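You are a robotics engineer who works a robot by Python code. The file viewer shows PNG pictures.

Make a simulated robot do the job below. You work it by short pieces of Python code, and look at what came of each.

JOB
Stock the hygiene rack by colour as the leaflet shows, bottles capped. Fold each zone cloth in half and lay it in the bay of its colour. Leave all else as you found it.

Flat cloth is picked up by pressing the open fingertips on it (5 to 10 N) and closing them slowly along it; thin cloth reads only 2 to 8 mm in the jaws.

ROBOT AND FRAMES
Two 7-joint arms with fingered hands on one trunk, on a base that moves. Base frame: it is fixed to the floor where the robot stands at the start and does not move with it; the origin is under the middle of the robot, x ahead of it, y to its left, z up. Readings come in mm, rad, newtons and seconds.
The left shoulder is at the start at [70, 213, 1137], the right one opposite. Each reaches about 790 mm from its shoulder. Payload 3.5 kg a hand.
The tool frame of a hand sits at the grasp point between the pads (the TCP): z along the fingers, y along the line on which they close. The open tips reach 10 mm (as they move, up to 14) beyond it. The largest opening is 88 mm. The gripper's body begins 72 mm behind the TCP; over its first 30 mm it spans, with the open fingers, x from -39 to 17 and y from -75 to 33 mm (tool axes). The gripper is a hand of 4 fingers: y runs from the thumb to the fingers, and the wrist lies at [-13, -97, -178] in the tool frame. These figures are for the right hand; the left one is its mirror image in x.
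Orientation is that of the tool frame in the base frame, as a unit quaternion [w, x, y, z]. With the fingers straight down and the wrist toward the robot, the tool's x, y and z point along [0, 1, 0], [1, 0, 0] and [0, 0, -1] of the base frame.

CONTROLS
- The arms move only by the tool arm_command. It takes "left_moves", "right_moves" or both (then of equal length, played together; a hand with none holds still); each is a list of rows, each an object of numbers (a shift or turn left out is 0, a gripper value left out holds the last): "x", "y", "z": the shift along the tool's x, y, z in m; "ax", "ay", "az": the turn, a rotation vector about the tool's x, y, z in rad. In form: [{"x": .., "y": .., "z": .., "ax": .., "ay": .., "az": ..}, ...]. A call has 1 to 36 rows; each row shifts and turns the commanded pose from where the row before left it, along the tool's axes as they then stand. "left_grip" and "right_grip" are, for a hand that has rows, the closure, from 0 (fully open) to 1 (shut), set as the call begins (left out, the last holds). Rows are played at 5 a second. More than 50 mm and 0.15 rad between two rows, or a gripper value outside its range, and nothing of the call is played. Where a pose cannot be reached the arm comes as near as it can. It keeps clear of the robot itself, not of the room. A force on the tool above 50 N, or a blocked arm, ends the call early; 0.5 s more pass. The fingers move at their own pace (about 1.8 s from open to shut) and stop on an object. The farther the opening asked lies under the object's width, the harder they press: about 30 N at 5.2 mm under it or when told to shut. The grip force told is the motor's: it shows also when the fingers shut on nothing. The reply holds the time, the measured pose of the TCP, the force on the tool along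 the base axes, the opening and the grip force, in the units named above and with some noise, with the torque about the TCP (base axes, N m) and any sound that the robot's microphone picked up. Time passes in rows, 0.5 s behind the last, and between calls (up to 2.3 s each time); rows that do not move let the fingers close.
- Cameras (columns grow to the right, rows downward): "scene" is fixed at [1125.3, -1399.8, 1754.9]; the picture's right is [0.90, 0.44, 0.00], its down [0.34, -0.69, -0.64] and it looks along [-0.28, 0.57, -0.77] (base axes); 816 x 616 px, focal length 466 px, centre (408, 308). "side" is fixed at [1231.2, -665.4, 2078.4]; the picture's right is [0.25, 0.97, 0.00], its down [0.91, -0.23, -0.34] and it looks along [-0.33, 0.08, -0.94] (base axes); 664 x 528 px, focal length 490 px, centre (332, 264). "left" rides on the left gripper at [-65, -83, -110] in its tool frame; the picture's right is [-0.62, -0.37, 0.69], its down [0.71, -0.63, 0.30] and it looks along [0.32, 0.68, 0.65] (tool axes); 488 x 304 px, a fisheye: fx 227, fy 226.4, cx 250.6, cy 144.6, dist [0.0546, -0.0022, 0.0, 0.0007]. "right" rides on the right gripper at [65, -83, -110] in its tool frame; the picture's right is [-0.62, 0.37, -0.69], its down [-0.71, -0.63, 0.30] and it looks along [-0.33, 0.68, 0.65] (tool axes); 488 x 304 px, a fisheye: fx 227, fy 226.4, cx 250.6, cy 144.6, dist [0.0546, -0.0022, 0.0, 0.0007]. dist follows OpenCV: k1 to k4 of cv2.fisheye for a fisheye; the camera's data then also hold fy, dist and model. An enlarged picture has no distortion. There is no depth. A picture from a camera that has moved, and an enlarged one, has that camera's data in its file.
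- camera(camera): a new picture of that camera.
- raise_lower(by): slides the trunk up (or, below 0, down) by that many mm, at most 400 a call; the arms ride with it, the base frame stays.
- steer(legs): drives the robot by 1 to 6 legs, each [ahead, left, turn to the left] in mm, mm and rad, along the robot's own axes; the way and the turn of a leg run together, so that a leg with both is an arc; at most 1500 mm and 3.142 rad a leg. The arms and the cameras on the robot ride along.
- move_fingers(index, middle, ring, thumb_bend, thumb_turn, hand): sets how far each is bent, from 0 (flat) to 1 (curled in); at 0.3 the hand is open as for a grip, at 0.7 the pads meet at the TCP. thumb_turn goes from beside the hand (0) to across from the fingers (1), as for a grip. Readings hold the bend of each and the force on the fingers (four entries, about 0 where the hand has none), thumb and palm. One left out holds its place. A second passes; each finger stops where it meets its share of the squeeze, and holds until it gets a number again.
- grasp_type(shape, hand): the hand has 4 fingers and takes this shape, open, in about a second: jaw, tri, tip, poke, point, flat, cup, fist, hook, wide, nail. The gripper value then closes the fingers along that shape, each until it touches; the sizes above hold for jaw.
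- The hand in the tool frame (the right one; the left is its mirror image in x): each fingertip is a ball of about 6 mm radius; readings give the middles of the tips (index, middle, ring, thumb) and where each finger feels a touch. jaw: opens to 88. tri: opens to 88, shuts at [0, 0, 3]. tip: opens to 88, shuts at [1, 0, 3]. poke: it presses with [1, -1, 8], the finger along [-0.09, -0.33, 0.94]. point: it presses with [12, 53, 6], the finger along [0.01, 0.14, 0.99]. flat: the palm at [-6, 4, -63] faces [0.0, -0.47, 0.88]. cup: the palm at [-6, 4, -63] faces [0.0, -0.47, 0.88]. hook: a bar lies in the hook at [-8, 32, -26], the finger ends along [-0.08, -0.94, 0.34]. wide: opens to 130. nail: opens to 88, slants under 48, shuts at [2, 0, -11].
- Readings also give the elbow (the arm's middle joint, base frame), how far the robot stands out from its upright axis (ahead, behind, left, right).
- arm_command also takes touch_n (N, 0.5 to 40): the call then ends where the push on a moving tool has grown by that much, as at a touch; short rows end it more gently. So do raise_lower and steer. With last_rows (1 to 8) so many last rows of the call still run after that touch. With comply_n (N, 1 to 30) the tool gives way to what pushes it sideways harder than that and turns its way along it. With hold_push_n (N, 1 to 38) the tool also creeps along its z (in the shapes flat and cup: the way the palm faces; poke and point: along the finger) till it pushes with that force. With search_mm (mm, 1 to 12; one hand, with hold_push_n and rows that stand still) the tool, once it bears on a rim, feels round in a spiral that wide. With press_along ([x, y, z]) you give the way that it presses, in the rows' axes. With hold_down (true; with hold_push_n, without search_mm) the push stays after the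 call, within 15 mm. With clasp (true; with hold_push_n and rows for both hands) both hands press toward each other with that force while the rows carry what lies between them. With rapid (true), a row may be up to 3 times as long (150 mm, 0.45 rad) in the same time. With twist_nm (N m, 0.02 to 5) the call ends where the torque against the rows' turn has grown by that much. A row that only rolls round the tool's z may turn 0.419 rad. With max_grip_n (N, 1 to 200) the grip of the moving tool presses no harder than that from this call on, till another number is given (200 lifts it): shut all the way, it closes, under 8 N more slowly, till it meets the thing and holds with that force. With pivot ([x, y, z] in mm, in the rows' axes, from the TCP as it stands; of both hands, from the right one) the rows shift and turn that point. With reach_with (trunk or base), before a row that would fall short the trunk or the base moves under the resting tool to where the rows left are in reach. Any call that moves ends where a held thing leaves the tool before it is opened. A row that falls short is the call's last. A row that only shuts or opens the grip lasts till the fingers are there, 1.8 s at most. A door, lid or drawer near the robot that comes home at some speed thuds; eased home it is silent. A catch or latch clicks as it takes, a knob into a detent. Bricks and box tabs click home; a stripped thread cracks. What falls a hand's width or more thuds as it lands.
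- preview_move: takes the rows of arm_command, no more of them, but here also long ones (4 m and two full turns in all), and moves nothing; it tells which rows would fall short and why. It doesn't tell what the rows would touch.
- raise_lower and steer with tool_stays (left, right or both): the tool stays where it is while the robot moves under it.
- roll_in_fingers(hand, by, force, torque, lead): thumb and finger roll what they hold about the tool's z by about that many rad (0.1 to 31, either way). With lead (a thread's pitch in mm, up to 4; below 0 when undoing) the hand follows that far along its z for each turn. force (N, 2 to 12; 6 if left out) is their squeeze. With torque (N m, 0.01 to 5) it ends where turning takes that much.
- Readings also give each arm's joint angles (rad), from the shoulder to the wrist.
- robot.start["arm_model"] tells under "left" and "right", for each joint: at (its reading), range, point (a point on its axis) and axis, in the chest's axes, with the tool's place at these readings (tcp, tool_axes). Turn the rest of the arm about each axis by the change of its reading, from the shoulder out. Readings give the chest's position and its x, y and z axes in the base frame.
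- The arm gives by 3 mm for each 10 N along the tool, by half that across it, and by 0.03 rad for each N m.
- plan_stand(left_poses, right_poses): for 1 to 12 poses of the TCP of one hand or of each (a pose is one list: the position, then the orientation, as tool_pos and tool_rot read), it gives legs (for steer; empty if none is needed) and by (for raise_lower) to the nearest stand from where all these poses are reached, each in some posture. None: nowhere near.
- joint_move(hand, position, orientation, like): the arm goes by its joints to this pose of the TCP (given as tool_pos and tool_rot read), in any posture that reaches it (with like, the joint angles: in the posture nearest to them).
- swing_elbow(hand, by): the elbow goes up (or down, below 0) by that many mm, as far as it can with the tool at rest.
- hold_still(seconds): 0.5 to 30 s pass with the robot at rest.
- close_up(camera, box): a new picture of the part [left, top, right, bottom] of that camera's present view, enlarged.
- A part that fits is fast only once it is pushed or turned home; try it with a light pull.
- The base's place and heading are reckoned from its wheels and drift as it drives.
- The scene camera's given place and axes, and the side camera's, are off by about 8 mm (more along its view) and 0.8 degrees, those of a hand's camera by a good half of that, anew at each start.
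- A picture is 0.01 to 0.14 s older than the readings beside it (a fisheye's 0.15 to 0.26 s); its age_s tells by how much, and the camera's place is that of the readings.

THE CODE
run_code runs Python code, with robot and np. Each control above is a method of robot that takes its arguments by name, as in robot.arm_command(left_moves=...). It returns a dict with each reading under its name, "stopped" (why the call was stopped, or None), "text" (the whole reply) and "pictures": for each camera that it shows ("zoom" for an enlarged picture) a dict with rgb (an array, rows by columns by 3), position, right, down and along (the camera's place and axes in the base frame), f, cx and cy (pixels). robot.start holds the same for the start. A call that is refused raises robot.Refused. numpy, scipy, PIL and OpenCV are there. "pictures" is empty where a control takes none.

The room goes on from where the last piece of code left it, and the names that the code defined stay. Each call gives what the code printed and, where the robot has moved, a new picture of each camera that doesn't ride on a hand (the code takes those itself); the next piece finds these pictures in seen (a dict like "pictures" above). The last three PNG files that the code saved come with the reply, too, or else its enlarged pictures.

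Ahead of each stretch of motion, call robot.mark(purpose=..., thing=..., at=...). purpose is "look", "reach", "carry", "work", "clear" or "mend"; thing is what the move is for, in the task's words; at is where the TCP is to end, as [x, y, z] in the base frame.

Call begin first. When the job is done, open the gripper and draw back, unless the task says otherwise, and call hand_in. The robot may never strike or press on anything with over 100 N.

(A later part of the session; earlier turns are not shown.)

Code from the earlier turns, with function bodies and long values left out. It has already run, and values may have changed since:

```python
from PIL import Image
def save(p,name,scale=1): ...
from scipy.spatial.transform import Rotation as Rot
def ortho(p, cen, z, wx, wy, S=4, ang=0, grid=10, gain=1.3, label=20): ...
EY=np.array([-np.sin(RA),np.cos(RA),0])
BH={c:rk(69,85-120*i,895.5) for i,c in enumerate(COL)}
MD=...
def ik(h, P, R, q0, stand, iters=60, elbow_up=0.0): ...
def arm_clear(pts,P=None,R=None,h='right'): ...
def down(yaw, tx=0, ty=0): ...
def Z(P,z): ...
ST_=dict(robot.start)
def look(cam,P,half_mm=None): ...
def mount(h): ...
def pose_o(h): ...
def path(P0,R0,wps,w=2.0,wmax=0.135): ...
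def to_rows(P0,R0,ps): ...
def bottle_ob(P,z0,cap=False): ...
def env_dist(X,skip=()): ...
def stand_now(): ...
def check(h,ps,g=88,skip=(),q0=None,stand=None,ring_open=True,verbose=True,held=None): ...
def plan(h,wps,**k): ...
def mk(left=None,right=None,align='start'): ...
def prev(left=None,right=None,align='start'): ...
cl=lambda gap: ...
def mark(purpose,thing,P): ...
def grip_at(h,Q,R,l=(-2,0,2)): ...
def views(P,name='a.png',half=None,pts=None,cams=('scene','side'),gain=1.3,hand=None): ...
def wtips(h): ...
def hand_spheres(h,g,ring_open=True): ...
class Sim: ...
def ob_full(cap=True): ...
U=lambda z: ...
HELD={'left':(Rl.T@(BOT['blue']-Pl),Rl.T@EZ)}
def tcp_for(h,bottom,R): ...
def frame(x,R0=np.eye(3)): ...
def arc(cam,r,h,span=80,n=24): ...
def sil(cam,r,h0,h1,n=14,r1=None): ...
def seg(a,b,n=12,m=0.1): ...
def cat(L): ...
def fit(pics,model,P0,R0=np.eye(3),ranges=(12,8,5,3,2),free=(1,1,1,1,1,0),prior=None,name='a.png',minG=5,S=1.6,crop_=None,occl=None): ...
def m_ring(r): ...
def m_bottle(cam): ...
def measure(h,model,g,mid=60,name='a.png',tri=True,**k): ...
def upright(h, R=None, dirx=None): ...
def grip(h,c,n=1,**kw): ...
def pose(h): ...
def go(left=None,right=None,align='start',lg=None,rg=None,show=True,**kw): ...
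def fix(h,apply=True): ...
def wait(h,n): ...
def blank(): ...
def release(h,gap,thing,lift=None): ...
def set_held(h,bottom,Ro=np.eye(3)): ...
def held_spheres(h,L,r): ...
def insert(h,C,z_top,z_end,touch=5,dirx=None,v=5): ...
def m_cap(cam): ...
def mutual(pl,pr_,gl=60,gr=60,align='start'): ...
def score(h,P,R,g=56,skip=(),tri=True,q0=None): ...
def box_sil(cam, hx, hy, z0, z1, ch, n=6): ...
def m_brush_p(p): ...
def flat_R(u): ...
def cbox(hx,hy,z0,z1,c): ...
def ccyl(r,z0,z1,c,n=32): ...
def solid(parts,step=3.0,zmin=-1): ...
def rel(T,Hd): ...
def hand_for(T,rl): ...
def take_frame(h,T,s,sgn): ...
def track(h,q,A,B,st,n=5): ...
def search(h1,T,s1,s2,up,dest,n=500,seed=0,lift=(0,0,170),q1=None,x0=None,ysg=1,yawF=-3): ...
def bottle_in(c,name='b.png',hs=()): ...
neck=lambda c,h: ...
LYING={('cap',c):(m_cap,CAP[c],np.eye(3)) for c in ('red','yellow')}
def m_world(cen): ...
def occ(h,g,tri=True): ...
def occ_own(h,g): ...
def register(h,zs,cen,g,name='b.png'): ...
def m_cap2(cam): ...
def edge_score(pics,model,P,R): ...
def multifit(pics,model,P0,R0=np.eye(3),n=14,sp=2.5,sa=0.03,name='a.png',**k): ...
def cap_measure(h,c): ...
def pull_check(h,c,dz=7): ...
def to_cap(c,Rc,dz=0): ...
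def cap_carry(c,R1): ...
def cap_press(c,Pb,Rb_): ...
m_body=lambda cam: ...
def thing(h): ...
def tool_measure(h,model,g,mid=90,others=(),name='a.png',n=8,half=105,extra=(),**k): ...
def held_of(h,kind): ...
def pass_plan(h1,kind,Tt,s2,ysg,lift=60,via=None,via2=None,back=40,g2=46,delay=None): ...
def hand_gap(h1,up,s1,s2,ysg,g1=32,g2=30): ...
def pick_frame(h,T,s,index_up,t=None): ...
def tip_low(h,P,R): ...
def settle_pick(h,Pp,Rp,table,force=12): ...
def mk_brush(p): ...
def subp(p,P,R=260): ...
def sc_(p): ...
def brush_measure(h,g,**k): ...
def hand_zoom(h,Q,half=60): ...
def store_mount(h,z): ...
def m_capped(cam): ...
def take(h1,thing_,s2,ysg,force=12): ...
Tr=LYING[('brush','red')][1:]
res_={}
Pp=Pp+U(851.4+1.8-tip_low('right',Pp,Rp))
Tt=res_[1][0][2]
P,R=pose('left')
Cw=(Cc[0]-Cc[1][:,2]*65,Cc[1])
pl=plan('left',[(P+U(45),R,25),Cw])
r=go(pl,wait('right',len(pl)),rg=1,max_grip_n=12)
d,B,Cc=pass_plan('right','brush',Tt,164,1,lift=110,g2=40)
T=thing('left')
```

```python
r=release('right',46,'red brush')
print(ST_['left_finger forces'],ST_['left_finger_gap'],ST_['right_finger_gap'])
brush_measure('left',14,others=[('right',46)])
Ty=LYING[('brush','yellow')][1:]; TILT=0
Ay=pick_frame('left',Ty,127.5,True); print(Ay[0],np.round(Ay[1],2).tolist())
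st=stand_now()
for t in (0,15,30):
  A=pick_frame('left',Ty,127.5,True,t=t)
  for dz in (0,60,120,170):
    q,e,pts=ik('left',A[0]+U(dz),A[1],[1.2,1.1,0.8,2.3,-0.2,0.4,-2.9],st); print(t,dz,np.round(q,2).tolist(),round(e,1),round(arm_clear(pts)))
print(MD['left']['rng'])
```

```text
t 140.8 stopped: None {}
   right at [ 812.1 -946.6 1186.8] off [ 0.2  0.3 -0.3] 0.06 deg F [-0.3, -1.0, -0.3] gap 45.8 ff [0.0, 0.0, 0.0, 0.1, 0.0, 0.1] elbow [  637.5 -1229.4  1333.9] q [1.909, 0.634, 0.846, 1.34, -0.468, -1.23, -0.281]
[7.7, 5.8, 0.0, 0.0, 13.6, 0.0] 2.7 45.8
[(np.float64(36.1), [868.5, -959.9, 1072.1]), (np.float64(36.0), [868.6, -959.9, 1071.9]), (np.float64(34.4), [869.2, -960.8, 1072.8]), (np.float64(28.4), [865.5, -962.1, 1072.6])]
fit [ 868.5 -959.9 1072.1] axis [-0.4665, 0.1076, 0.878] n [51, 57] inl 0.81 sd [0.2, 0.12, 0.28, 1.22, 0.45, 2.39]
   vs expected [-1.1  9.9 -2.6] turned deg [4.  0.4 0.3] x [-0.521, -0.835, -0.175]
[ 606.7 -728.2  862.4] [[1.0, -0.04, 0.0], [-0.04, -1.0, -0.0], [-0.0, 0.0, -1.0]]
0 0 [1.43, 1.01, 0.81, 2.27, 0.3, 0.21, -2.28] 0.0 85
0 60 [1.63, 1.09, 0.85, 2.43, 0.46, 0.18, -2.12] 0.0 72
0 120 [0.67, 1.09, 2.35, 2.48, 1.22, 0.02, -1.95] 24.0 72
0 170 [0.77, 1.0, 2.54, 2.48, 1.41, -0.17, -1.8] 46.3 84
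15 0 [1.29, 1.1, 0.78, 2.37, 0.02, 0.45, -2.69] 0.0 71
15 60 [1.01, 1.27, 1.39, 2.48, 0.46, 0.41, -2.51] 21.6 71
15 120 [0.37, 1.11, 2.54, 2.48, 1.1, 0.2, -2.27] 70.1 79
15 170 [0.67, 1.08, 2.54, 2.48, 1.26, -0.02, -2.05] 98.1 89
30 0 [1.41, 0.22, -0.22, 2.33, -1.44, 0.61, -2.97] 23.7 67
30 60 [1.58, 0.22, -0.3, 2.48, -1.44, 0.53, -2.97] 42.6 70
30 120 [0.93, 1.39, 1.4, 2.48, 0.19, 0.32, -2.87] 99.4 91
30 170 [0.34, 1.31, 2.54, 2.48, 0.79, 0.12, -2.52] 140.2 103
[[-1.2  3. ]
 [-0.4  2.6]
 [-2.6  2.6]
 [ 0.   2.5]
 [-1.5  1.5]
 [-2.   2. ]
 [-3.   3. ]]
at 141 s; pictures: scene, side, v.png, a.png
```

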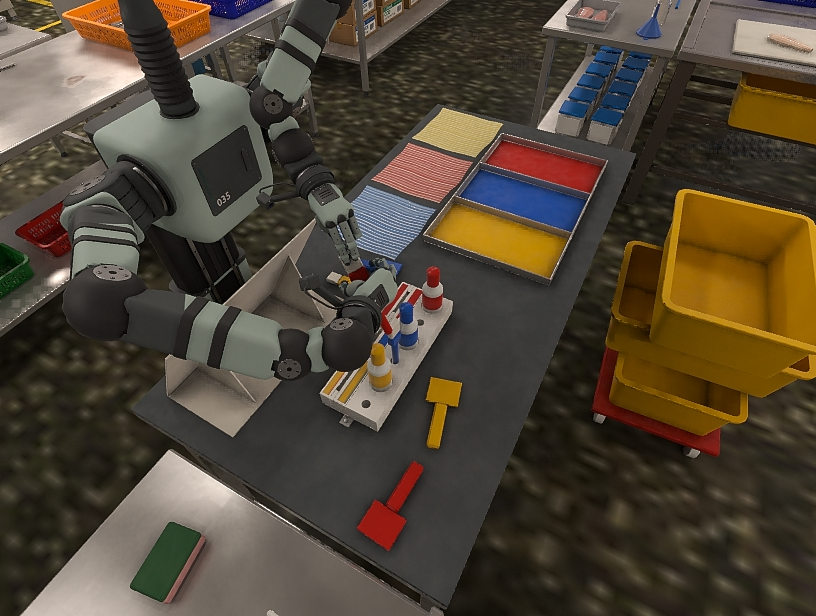

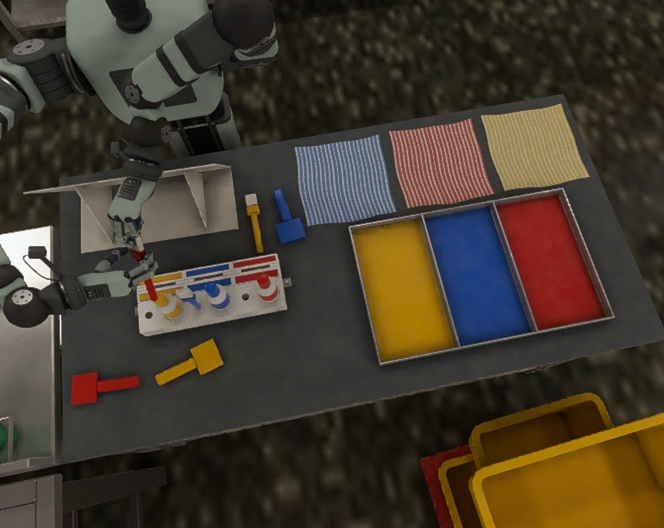

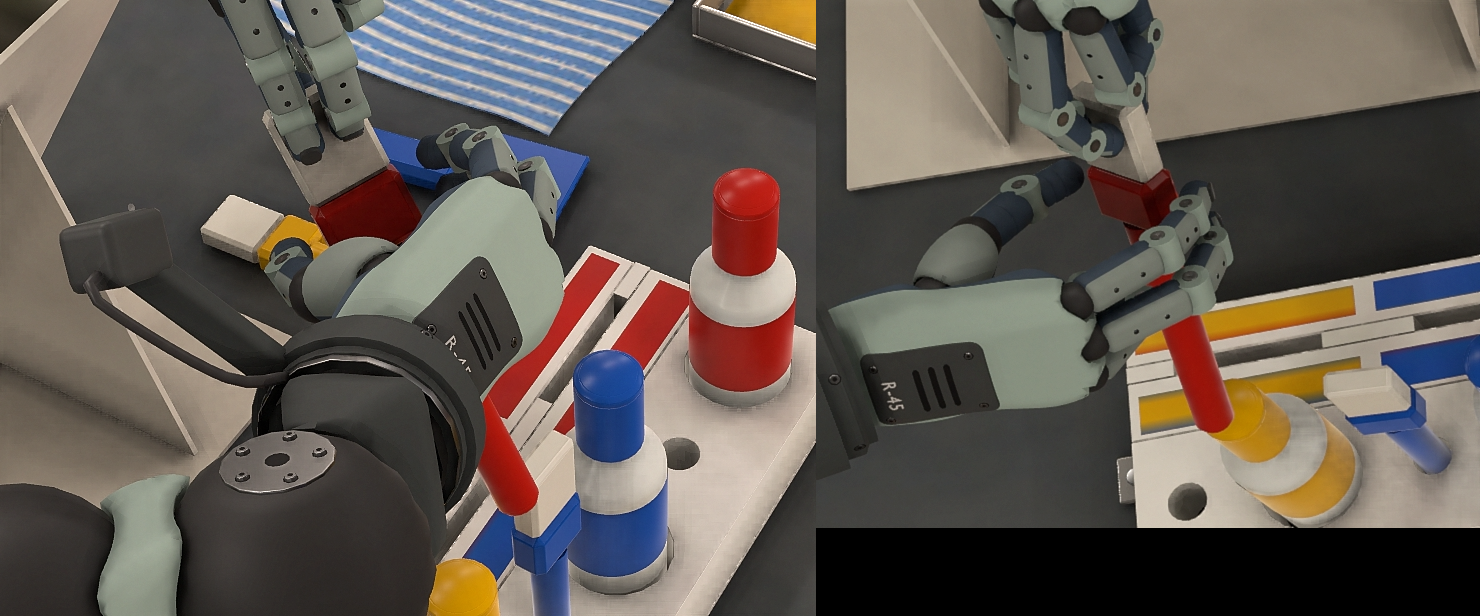

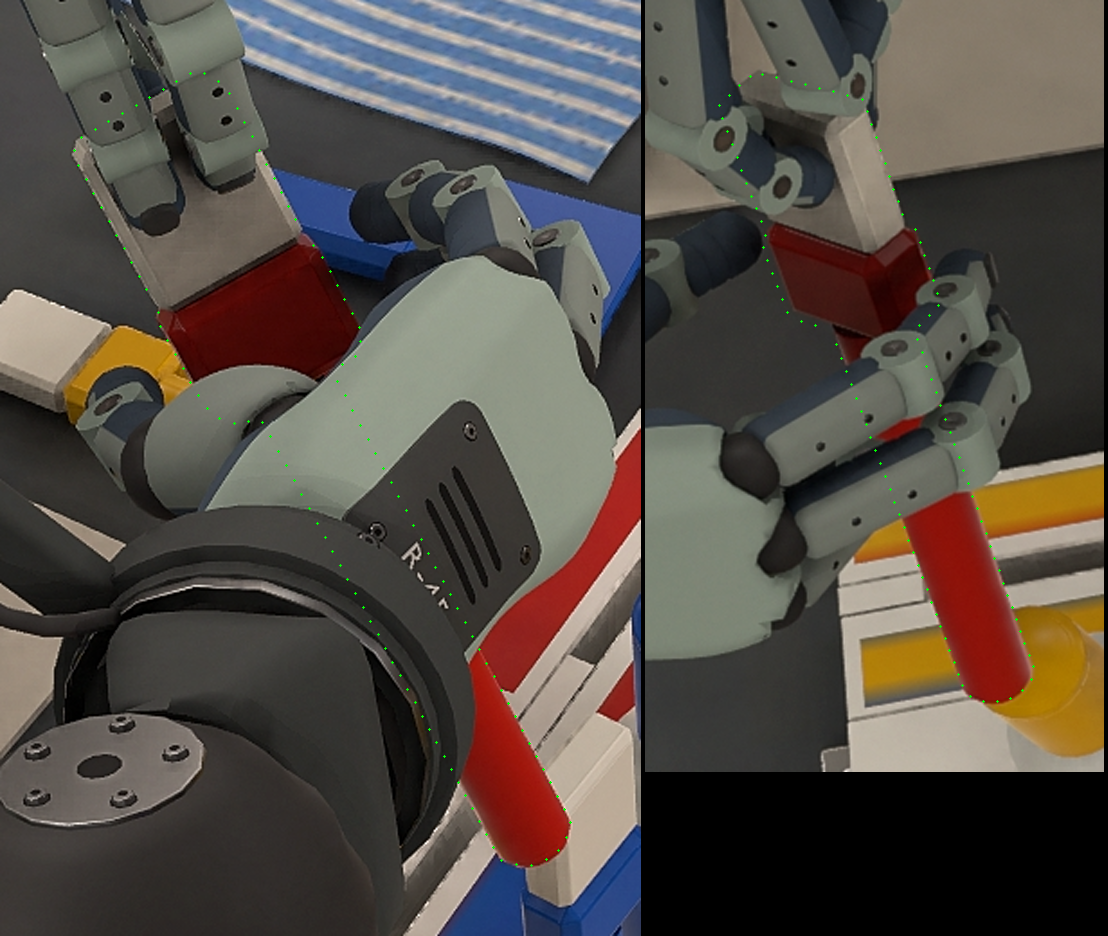

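```python
TILT=-4
resy={}
for ysg in (1,-1):
    print('ysg',ysg,hand_gap('left',True,127.5,164,ysg))
    resy[ysg]=search('left',Ty,127.5,164,True,BH['yellow'],ysg=ysg,n=400,lift=(120,15,130),q1=[1.43,1.01,0.81,2.27,0.3,0.21,-2.28])
z=look('side',np.array([640,-720,855.]),130)
im=ortho(z,(640,-720),853,220,220,S=4); 
z2=look('scene',np.array([640,-720,855.]),130)
Image.fromarray(np.hstack([im,ortho(z2,(640,-720),853,220,220,S=4)])).save('a.png')
```

```text
ysg 1 24.7
  pick ([1.45, 0.98, 0.82, 2.23, 0.34, 0.13, -2.21], 90)
  cost 6.24 at [ 812.  -851.2 1173.1] u [0.12, -0.45, 0.88] n [0.87, 0.47, 0.13] gap 25 q1 [1.58, 0.54, 1.58, 1.23, 0.86, -1.13, -0.44] q2 [2.67, 0.3, 0.41, 1.99, -0.23, -0.19, -0.18] stand 176 179
ysg -1 28.1
  pick ([1.45, 0.98, 0.82, 2.23, 0.34, 0.13, -2.21], 90)
  cost 7.33 at [ 855.4 -874.4 1143.3] u [-0.45, -0.71, 0.54] n [-0.15, 0.66, 0.74] gap 28 q1 [1.69, 0.83, 1.33, 2.13, 0.18, 0.47, -0.74] q2 [2.66, 0.19, 0.61, 2.09, 0.4, -0.18, 1.94] stand 147 179
at 141 s; pictures: a.png
```

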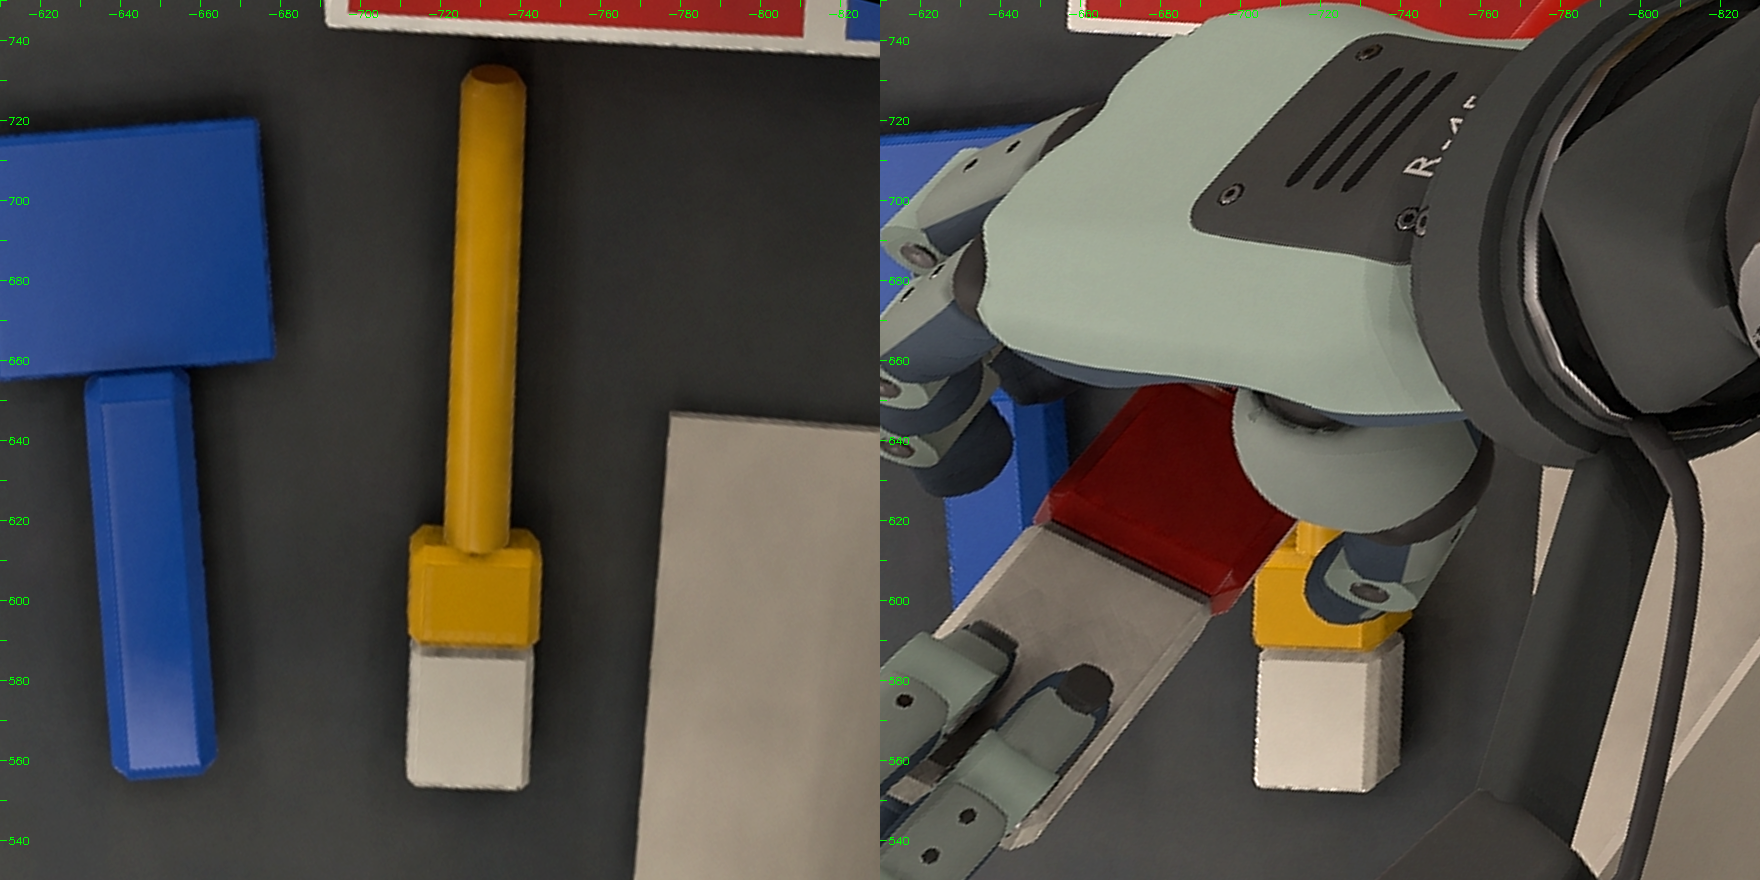

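```python
Tty=resy[1][0][2]; Cy=take_frame('right',Tty,164,1); Cyw=(Cy[0]-Cy[1][:,2]*65,Cy[1]); print(Cyw[0])
P,R=pose('right')
Rm_=Rot.from_matrix([R,Cy[1]]).mean(weights=[0.45,0.55]).as_matrix()
pr_=plan('right',[(P-R[:,2]*42,R,22),(np.array([830,-1010,1235.]),Rm_)])
R1=upright('left',down(-3),dirx=EY)
pl=wait('left',2)+plan('left',[(tcp_for('left',Z(BH['red'],1056),R1),R1),(tcp_for('left',Z(BH['red'],912),R1),R1,30)])
n=max(len(pl),len(pr_))+1; pl+=pl[-1:]*(n-len(pl)); pr_+=pr_[-1:]*(n-len(pr_))
hs=held_of('left','brush')
check('left',pl,g=14,ring_open=False,held=hs); check('right',pr_,g=46,ring_open=False); mutual(pl,pr_,14,46)
c,r_=hand_spheres('right',46,False)
print([round((np.linalg.norm((a[0]+hs[0]@a[1].T)[:,None]-(b[0]+c@b[1].T)[None],axis=2)-hs[1][:,None]-r_[None]).min()) for a,b in zip(pl,pr_)])
r=prev(pl,pr_)
```

```text
[ 824.5 -900.9 1272.7]
left 16 rows; ik err 0.1 arm-stand 156 lim 0.31 {'rack': (17, 15), 'bottle blue': (28, 12), 'bottle red': (28, 12), 'brush blue': (32, 4)} q end [2.21, 0.33, 0.93, 2.03, 0.95, 0.32, 0.08]
right 16 rows; ik err 0.0 arm-stand 133 lim 0.53 {} q end [2.44, 0.7, 0.42, 1.58, -0.34, -0.95, -0.38]
hand to hand (26, 1)
[4, 12, 26, 40, 61, 92, 124, 152, 170, 179, 188, 200, 214, 227, 231, 231]
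preview: every row is in reach
left
at 141 s; pictures: scene, side
```

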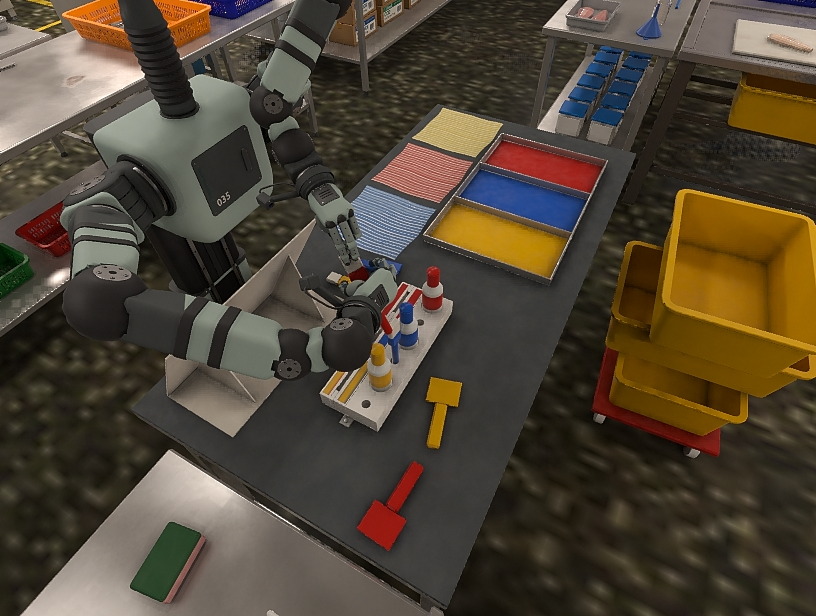

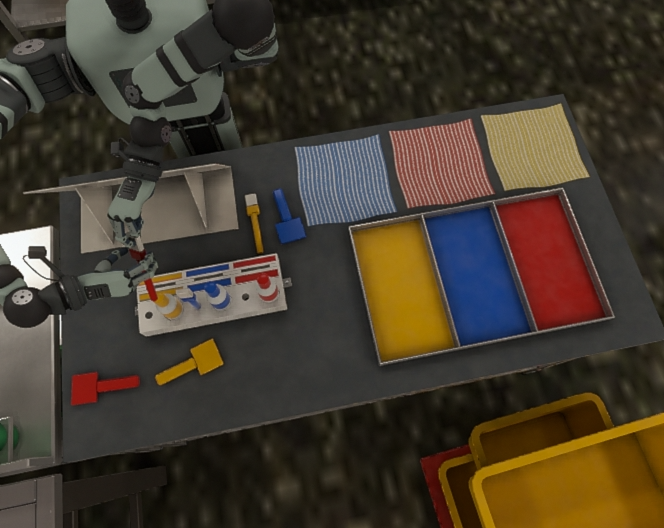

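```python
mark('carry','red brush',pl[-1][0]); go(pl,pr_)
brush_measure('left',14,others=[('right',46)])
```

```text
t 144.2 stopped: None {}
   left at [ 855.7 -790.  1079.5] off [-0.8  0.6 -0.1] 0.34 deg F [-1.1, 0.2, 0.3] gap 3.6 ff [9.2, 4.6, 0.1, 0.0, 13.8, 0.0] elbow [ 668.5 -578.2 1429.6] q [2.232, 0.326, 0.915, 2.04, 0.934, 0.314, 0.084]
   right at [  829.8 -1009.9  1235.7] off [-0.6  0.3  1.9] 0.24 deg F [0.1, 0.8, -0.2] gap 46.0 ff [0.0, 0.1, 0.1, 0.1, 0.0, 0.0] elbow [  559.  -1248.5  1431.6] q [2.452, 0.705, 0.424, 1.587, -0.323, -0.951, -0.387]
[(np.float64(42.2), [857.5, -794.8, 911.9]), (np.float64(41.3), [857.5, -794.8, 912.2]), (np.float64(40.9), [857.5, -794.7, 912.5]), (np.float64(40.9), [857.5, -794.8, 912.4])]
fit [ 857.5 -794.8  912. ] axis [-0.0242, 0.0238, 0.9994] n [77, 32] inl 0.89 sd [0.13, 0.13, 0.31, 0.25, 0.17, 1.62]
   vs expected [ 3.1 -4.3  0. ] turned deg [-1.4 -1.5 -1.3] x [-0.079, -0.997, 0.022]
at 144 s; pictures: scene, side, v.png, a.png
```

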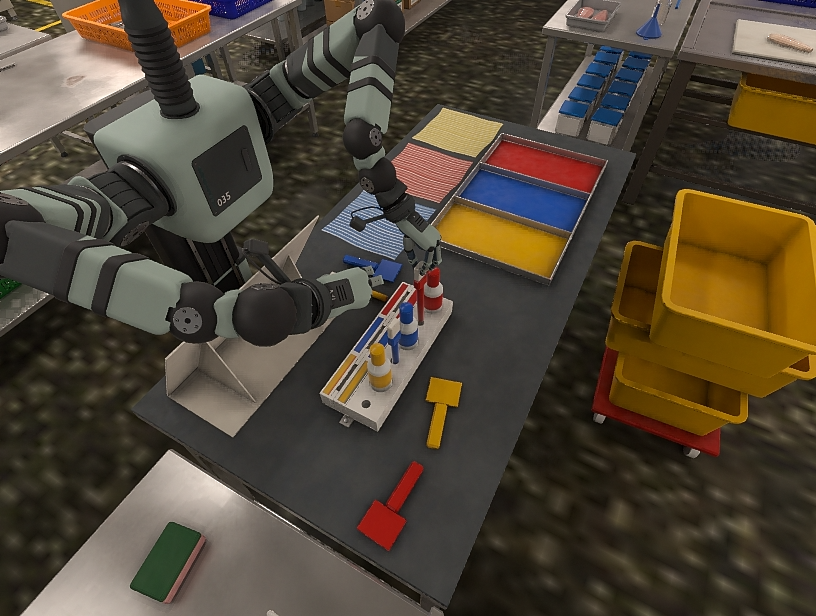

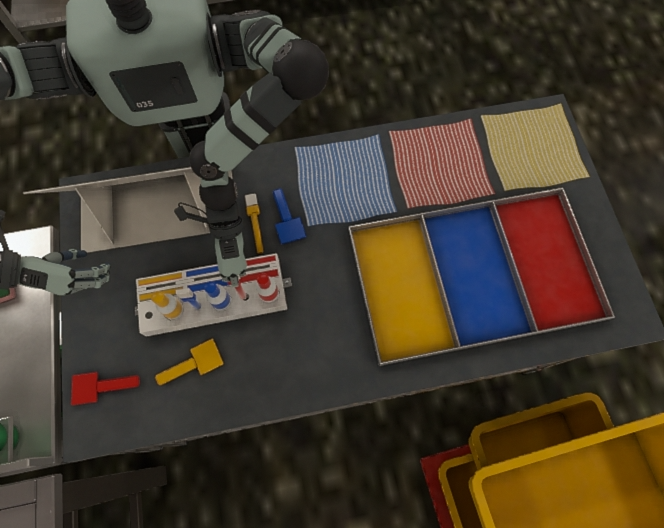

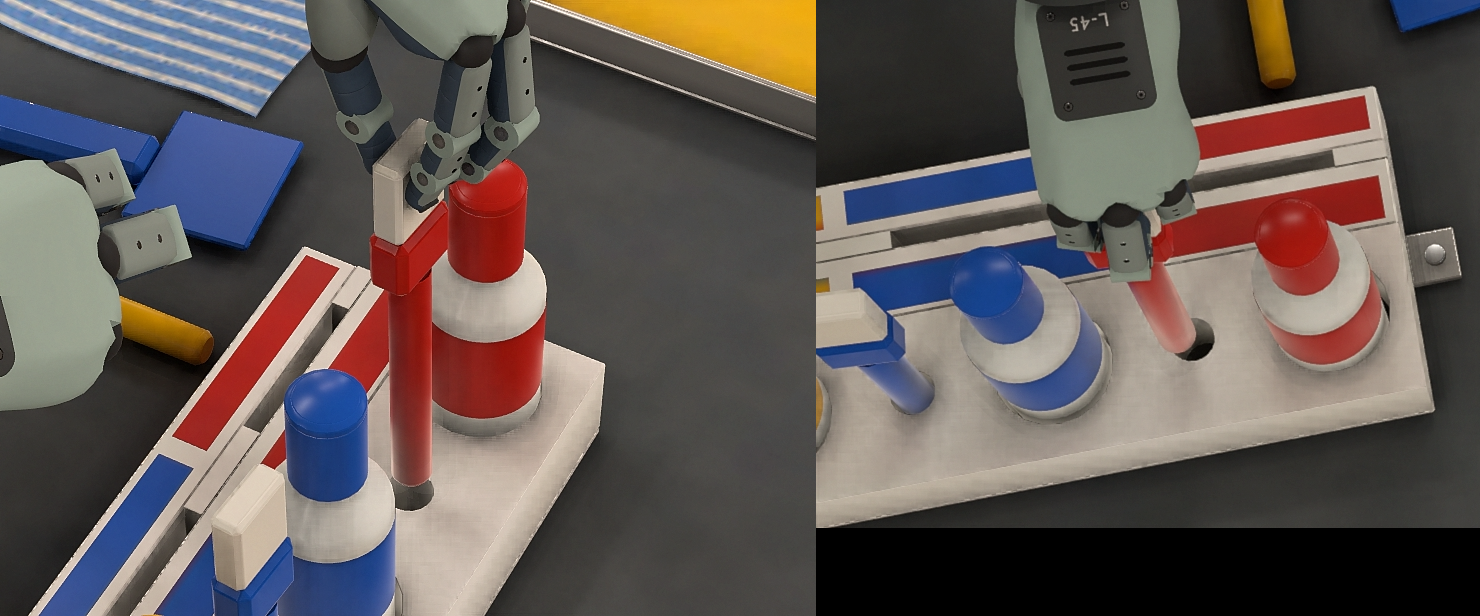

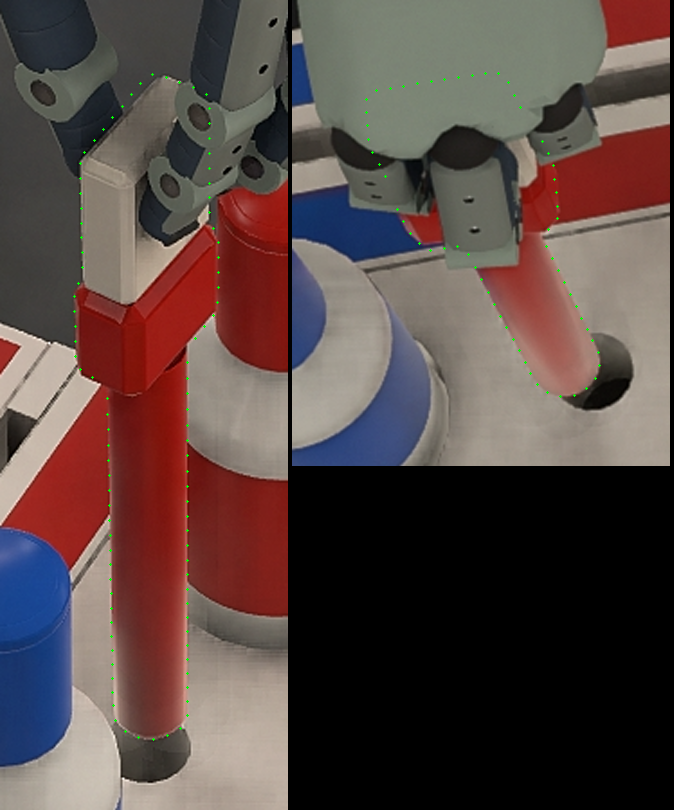

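```python
R1=upright('left',dirx=EY)
mark('carry','red brush',tcp_for('left',Z(BH['red'],853.8),R1))
r=insert('left',BH['red'],902,851.5,touch=4,dirx=EY,v=5)
brush_measure('left',14)
```

```text
t 145.8 stopped: stopped in row 6 (left hand): the force on the tool changed by as much as was asked; the commanded pose now lies on the row's line, as far along as the tool got {'stopped in row 6 (left hand)': "the force on the tool changed by as much as was asked; the commanded pose now lies on the row's line, as far along as the tool got"}
   left at [ 857.6 -788.9 1062.9] off [ 0.5  1.1 43.9] 0.09 deg F [-1.3, -1.0, 1.5] gap 2.5 ff [9.1, 3.6, 0.1, 0.0, 12.8, 0.0] elbow [ 678.7 -580.4 1418.5] q [2.183, 0.3, 0.911, 2.002, 0.949, 0.314, 0.079]
   bottom at [ 855.3 -789.6  895.4]
[(np.float64(39.5), [855.5, -781.0, 896.2]), (np.float64(33.2), [857.0, -783.8, 895.2]), (np.float64(32.4), [856.5, -782.8, 893.8]), (np.float64(32.1), [857.2, -784.3, 893.5])]
fit [ 855.5 -781.   896.2] axis [0.0014, -0.0544, 0.9985] n [71, 29] inl 0.89 sd [0.12, 0.14, 0.33, 0.24, 0.18, 1.24]
   vs expected [0.3 8.6 0.8] turned deg [ 3.  -0.2 10.8] x [0.133, -0.99, -0.054]
at 146 s; pictures: scene, side, v.png, a.png
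```

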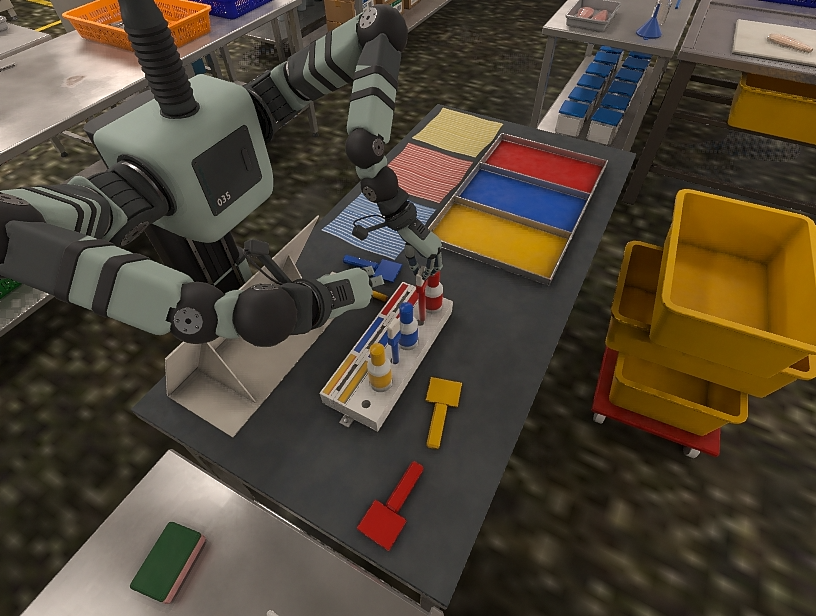

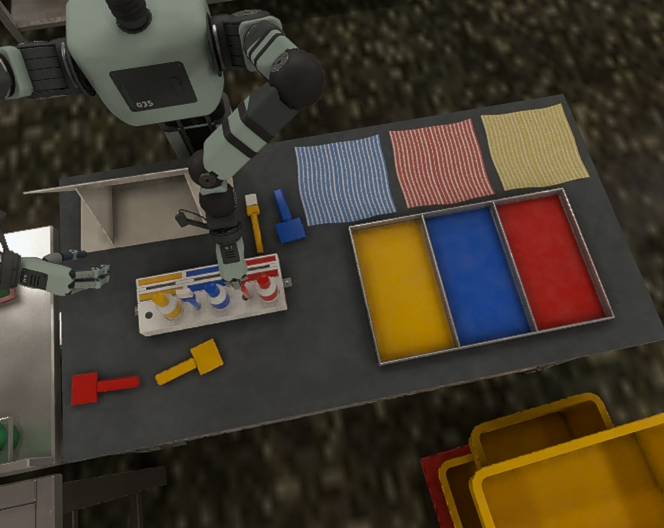

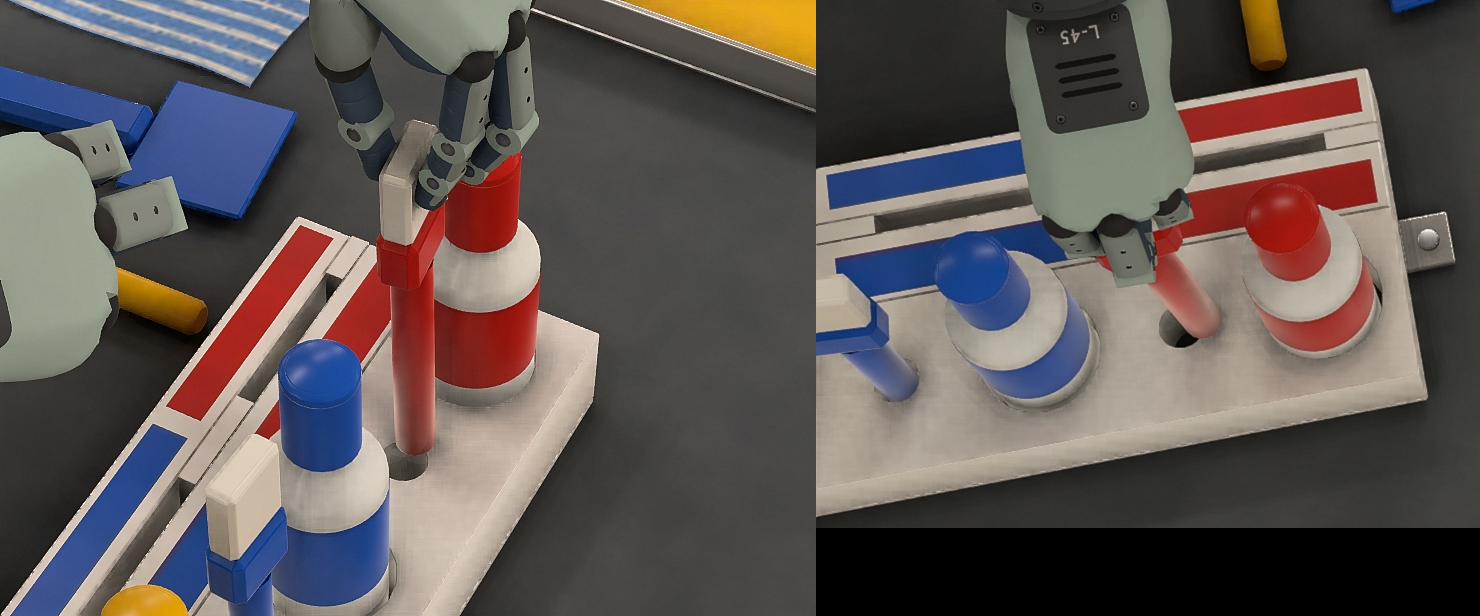

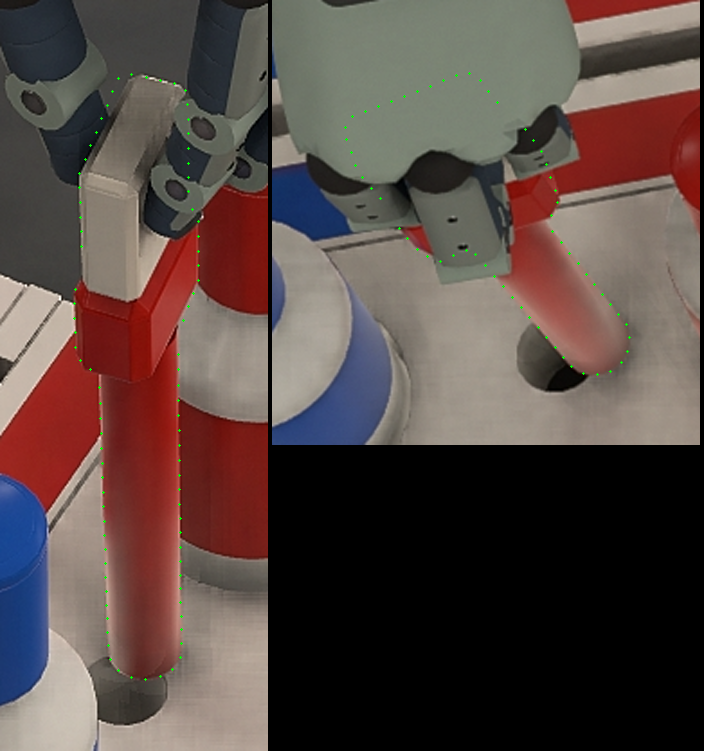

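```python
print(ST_['left_fingertips'],ST_.get('left_touch'),ST_['left_bend'],ST_['left_finger forces'],ST_['left_grip_force'])
print(np.round(pose('left')[1],3).tolist(),HELD['left'])
zh=hand_zoom('left',pose('left')[0]+U(-40),70); save(zh,'b.png',2)
```

```text
[[-5.6, 7.4, 4.2], [7.8, 7.1, 3.3], [20.8, -3.7, -55.9], [-0.8, -13.4, 2.7]] [[-5.3, 3.6, 4.7], [7.6, 3.4, 2.5], None, [0.1, -8.8, 3.3]] [0.67, 0.7, 1.0, 0.68, 1.0] [9.1, 3.6, 0.1, 0.0, 12.8, 0.0] 12.4
[[0.04, 0.999, 0.017], [0.999, -0.039, -0.028], [-0.027, 0.018, -0.999]] (array([ 12.4,  -5.3, 166.3]), array([-0.1,  0. , -1. ]), array([[-1. ,  0. , -0.1],
       [ 0. ,  1. ,  0. ],
       [ 0.1,  0. , -1. ]]))
at 146 s; pictures: b.png
```

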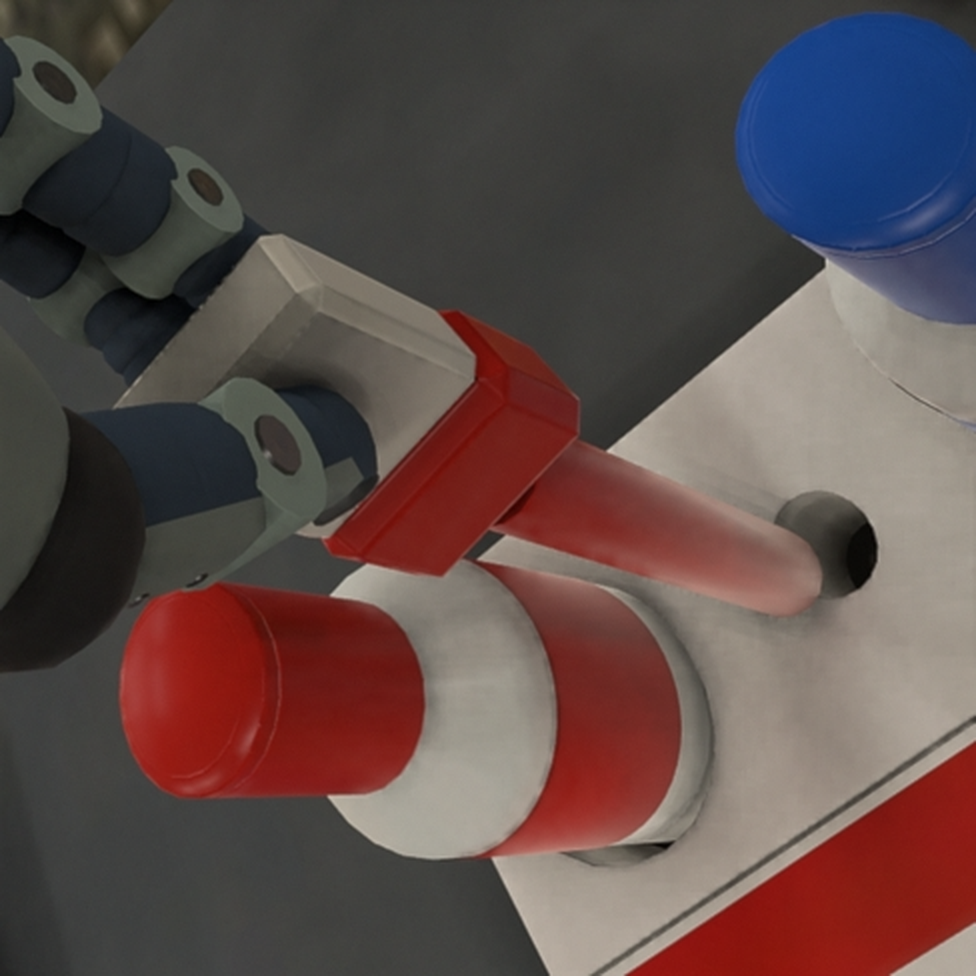

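```python
b,Ro=thing('left'); R1=upright('left'); P,R=pose('left')
R1=Rot.from_matrix([R,R1]).mean().as_matrix()
ps=plan('left',[(P+U(3),R,4),(tcp_for('left',Z(BH['red'],898.5),R1),R1,6)],w=1)
mark('mend','red brush',ps[-1][0]); go(left=ps)
print(ST_['left_fingertips'])
zh=hand_zoom('left',pose('left')[0]+U(-80),80); save(zh,'b.png',2)
brush_measure('left',14)
```

```text
t 146.9 stopped: None {}
   left at [ 856.6 -794.3 1065.4] off [-0.5 -0.2  0.2] 0.16 deg F [-0.2, -0.3, -0.4] gap 2.7 ff [9.0, 4.1, 0.0, 0.1, 12.9, 0.0] elbow [ 679.6 -581.9 1422. ] q [2.183, 0.307, 0.92, 2.007, 0.935, 0.319, 0.087]
[[-5.6, 7.4, 4.2], [8.2, 8.1, 3.3], [20.8, -3.7, -55.9], [0.7, -11.8, 3.2]]
[(np.float64(39.8), [857.0, -791.8, 897.8]), (np.float64(39.7), [857.0, -791.8, 897.9]), (np.float64(39.7), [857.0, -791.8, 897.9]), (np.float64(39.7), [857.0, -791.8, 897.9])]
fit [ 857.  -791.8  897.9] axis [-0.0156, -0.0143, 0.9998] n [77, 30] inl 0.88 sd [0.13, 0.14, 0.33, 0.27, 0.18, 1.4]
   vs expected [ 2.2 -0.9 -0.7] turned deg [-0.8 -0.9  2.2] x [0.04, -0.999, -0.014]
at 147 s; pictures: scene, side, b.png, v.png, a.png
```

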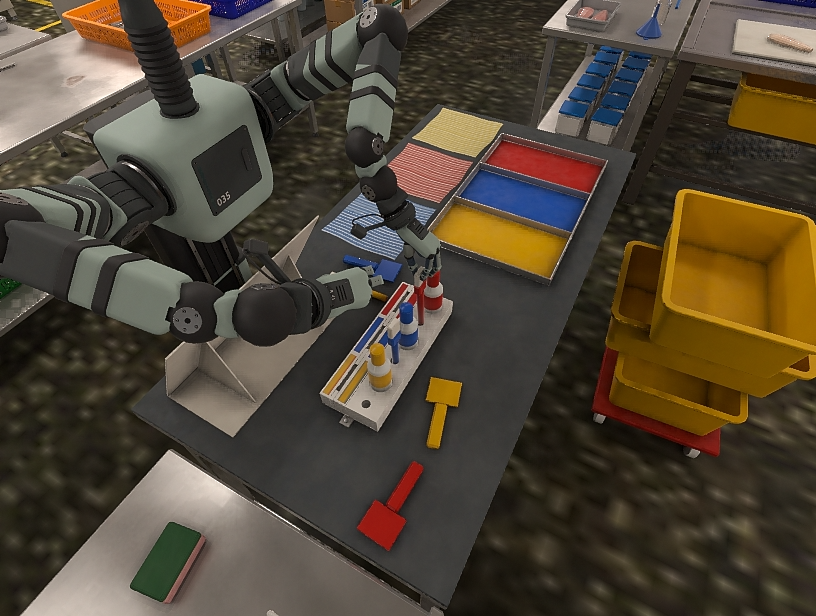

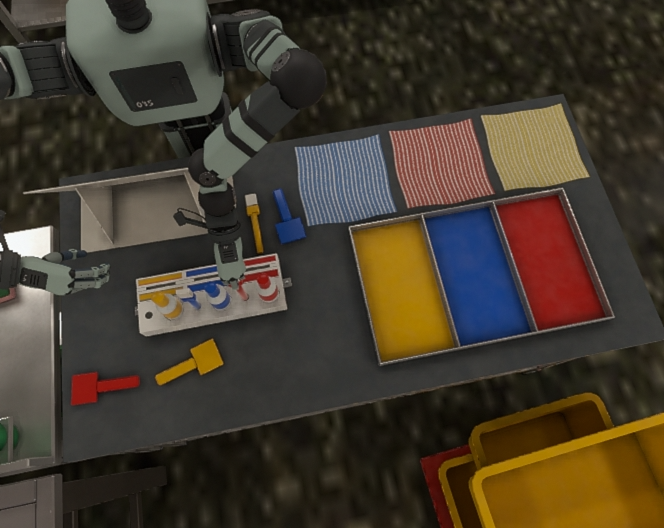

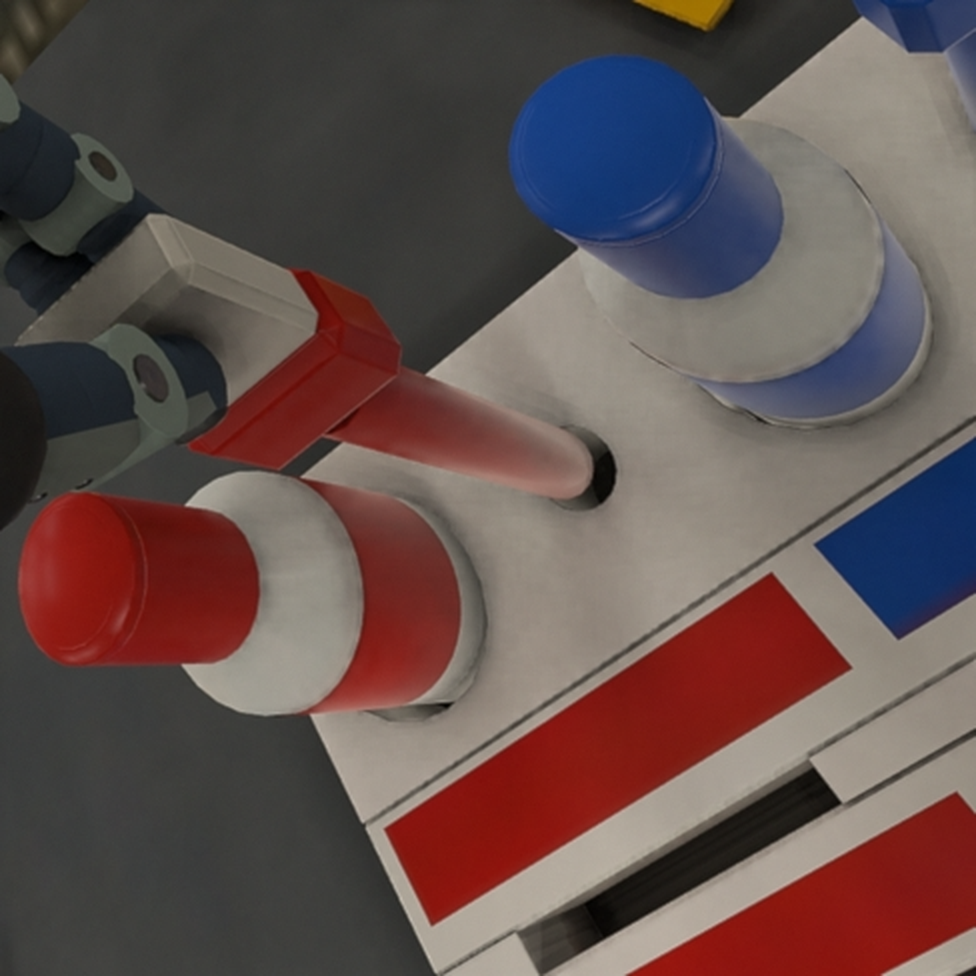

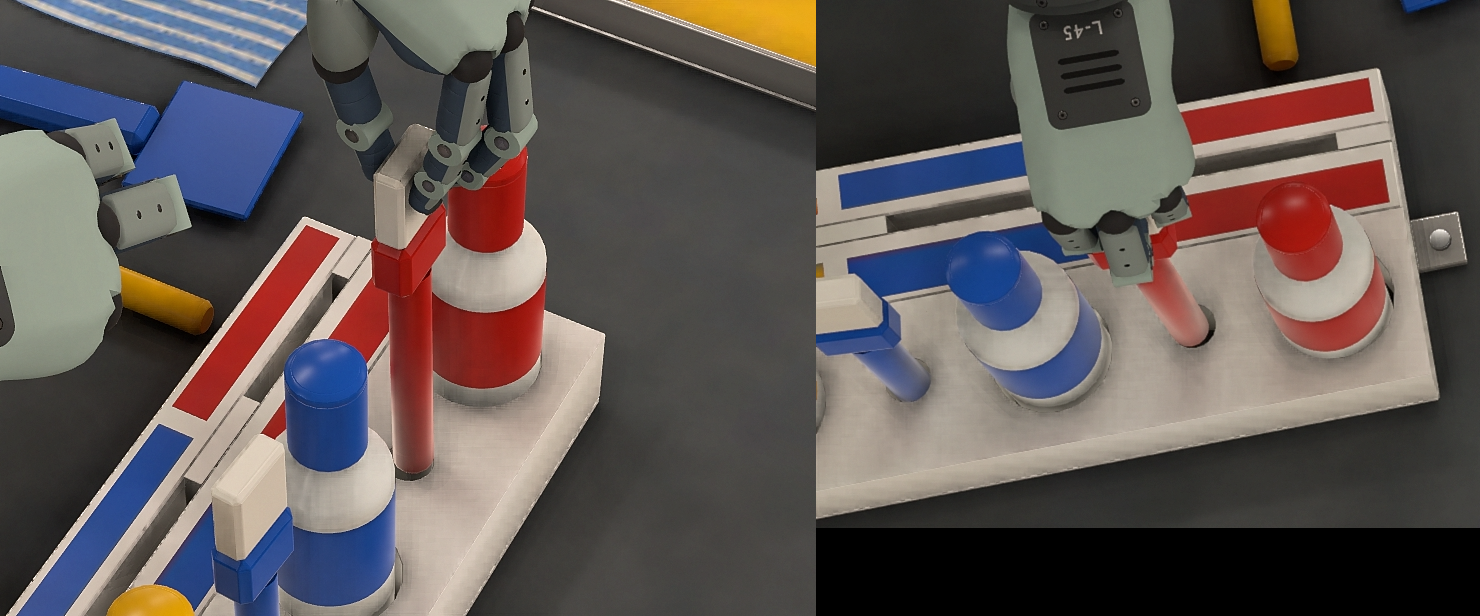

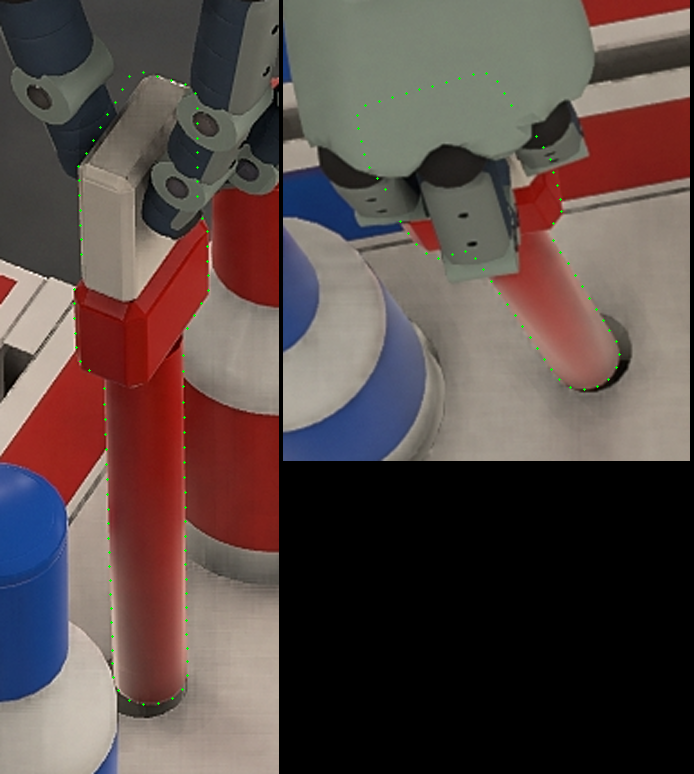

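```python
P,R=pose('left'); R1=upright('left',dirx=EY); C=BH['red']
ps=plan('left',[(tcp_for('left',Z(C,896.5),R),R,3),(tcp_for('left',Z(C,888),R),R,5),(tcp_for('left',Z(C,851.5),R1),R1,5)],w=1)
mark('carry','red brush',tcp_for('left',Z(C,853.8),R1)); go(left=ps,touch_n=4); print(thing('left')[0])
brush_measure('left',14)
```

```text
t 149.8 stopped: stopped in row 11 (left hand): the force on the tool changed by as much as was asked; the commanded pose now lies on the row's line, as far along as the tool got {'stopped in row 11 (left hand)': "the force on the tool changed by as much as was asked; the commanded pose now lies on the row's line, as far along as the tool got"}
   left at [ 857.5 -791.8 1022.8] off [ 0.6 -0.7  3.8] 0.61 deg F [-0.5, -0.6, 2.0] gap 2.8 ff [7.9, 4.8, 0.0, 0.0, 12.9, 0.0] elbow [ 690.2 -573.  1396.3] q [2.089, 0.333, 0.853, 1.993, 0.812, 0.414, -0.031]
[ 856.6 -791.2  855.2]
[(np.float64(31.0), [852.1, -789.6, 862.6]), (np.float64(30.4), [852.1, -789.7, 861.9]), (np.float64(30.3), [852.4, -789.2, 861.8]), (np.float64(27.1), [852.4, -791.1, 856.0])]
fit [ 852.  -789.8  861.8] axis [0.0407, -0.0476, 0.998] n [50, 19] inl 0.71 sd [0.19, 0.2, 0.58, 0.36, 0.23, 1.66]
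   vs expected [-4.5  1.4  6.6] turned deg [ 2.5  2.9 -6.7] x [-0.165, -0.986, -0.04]
at 150 s; pictures: scene, side, v.png, a.png
```

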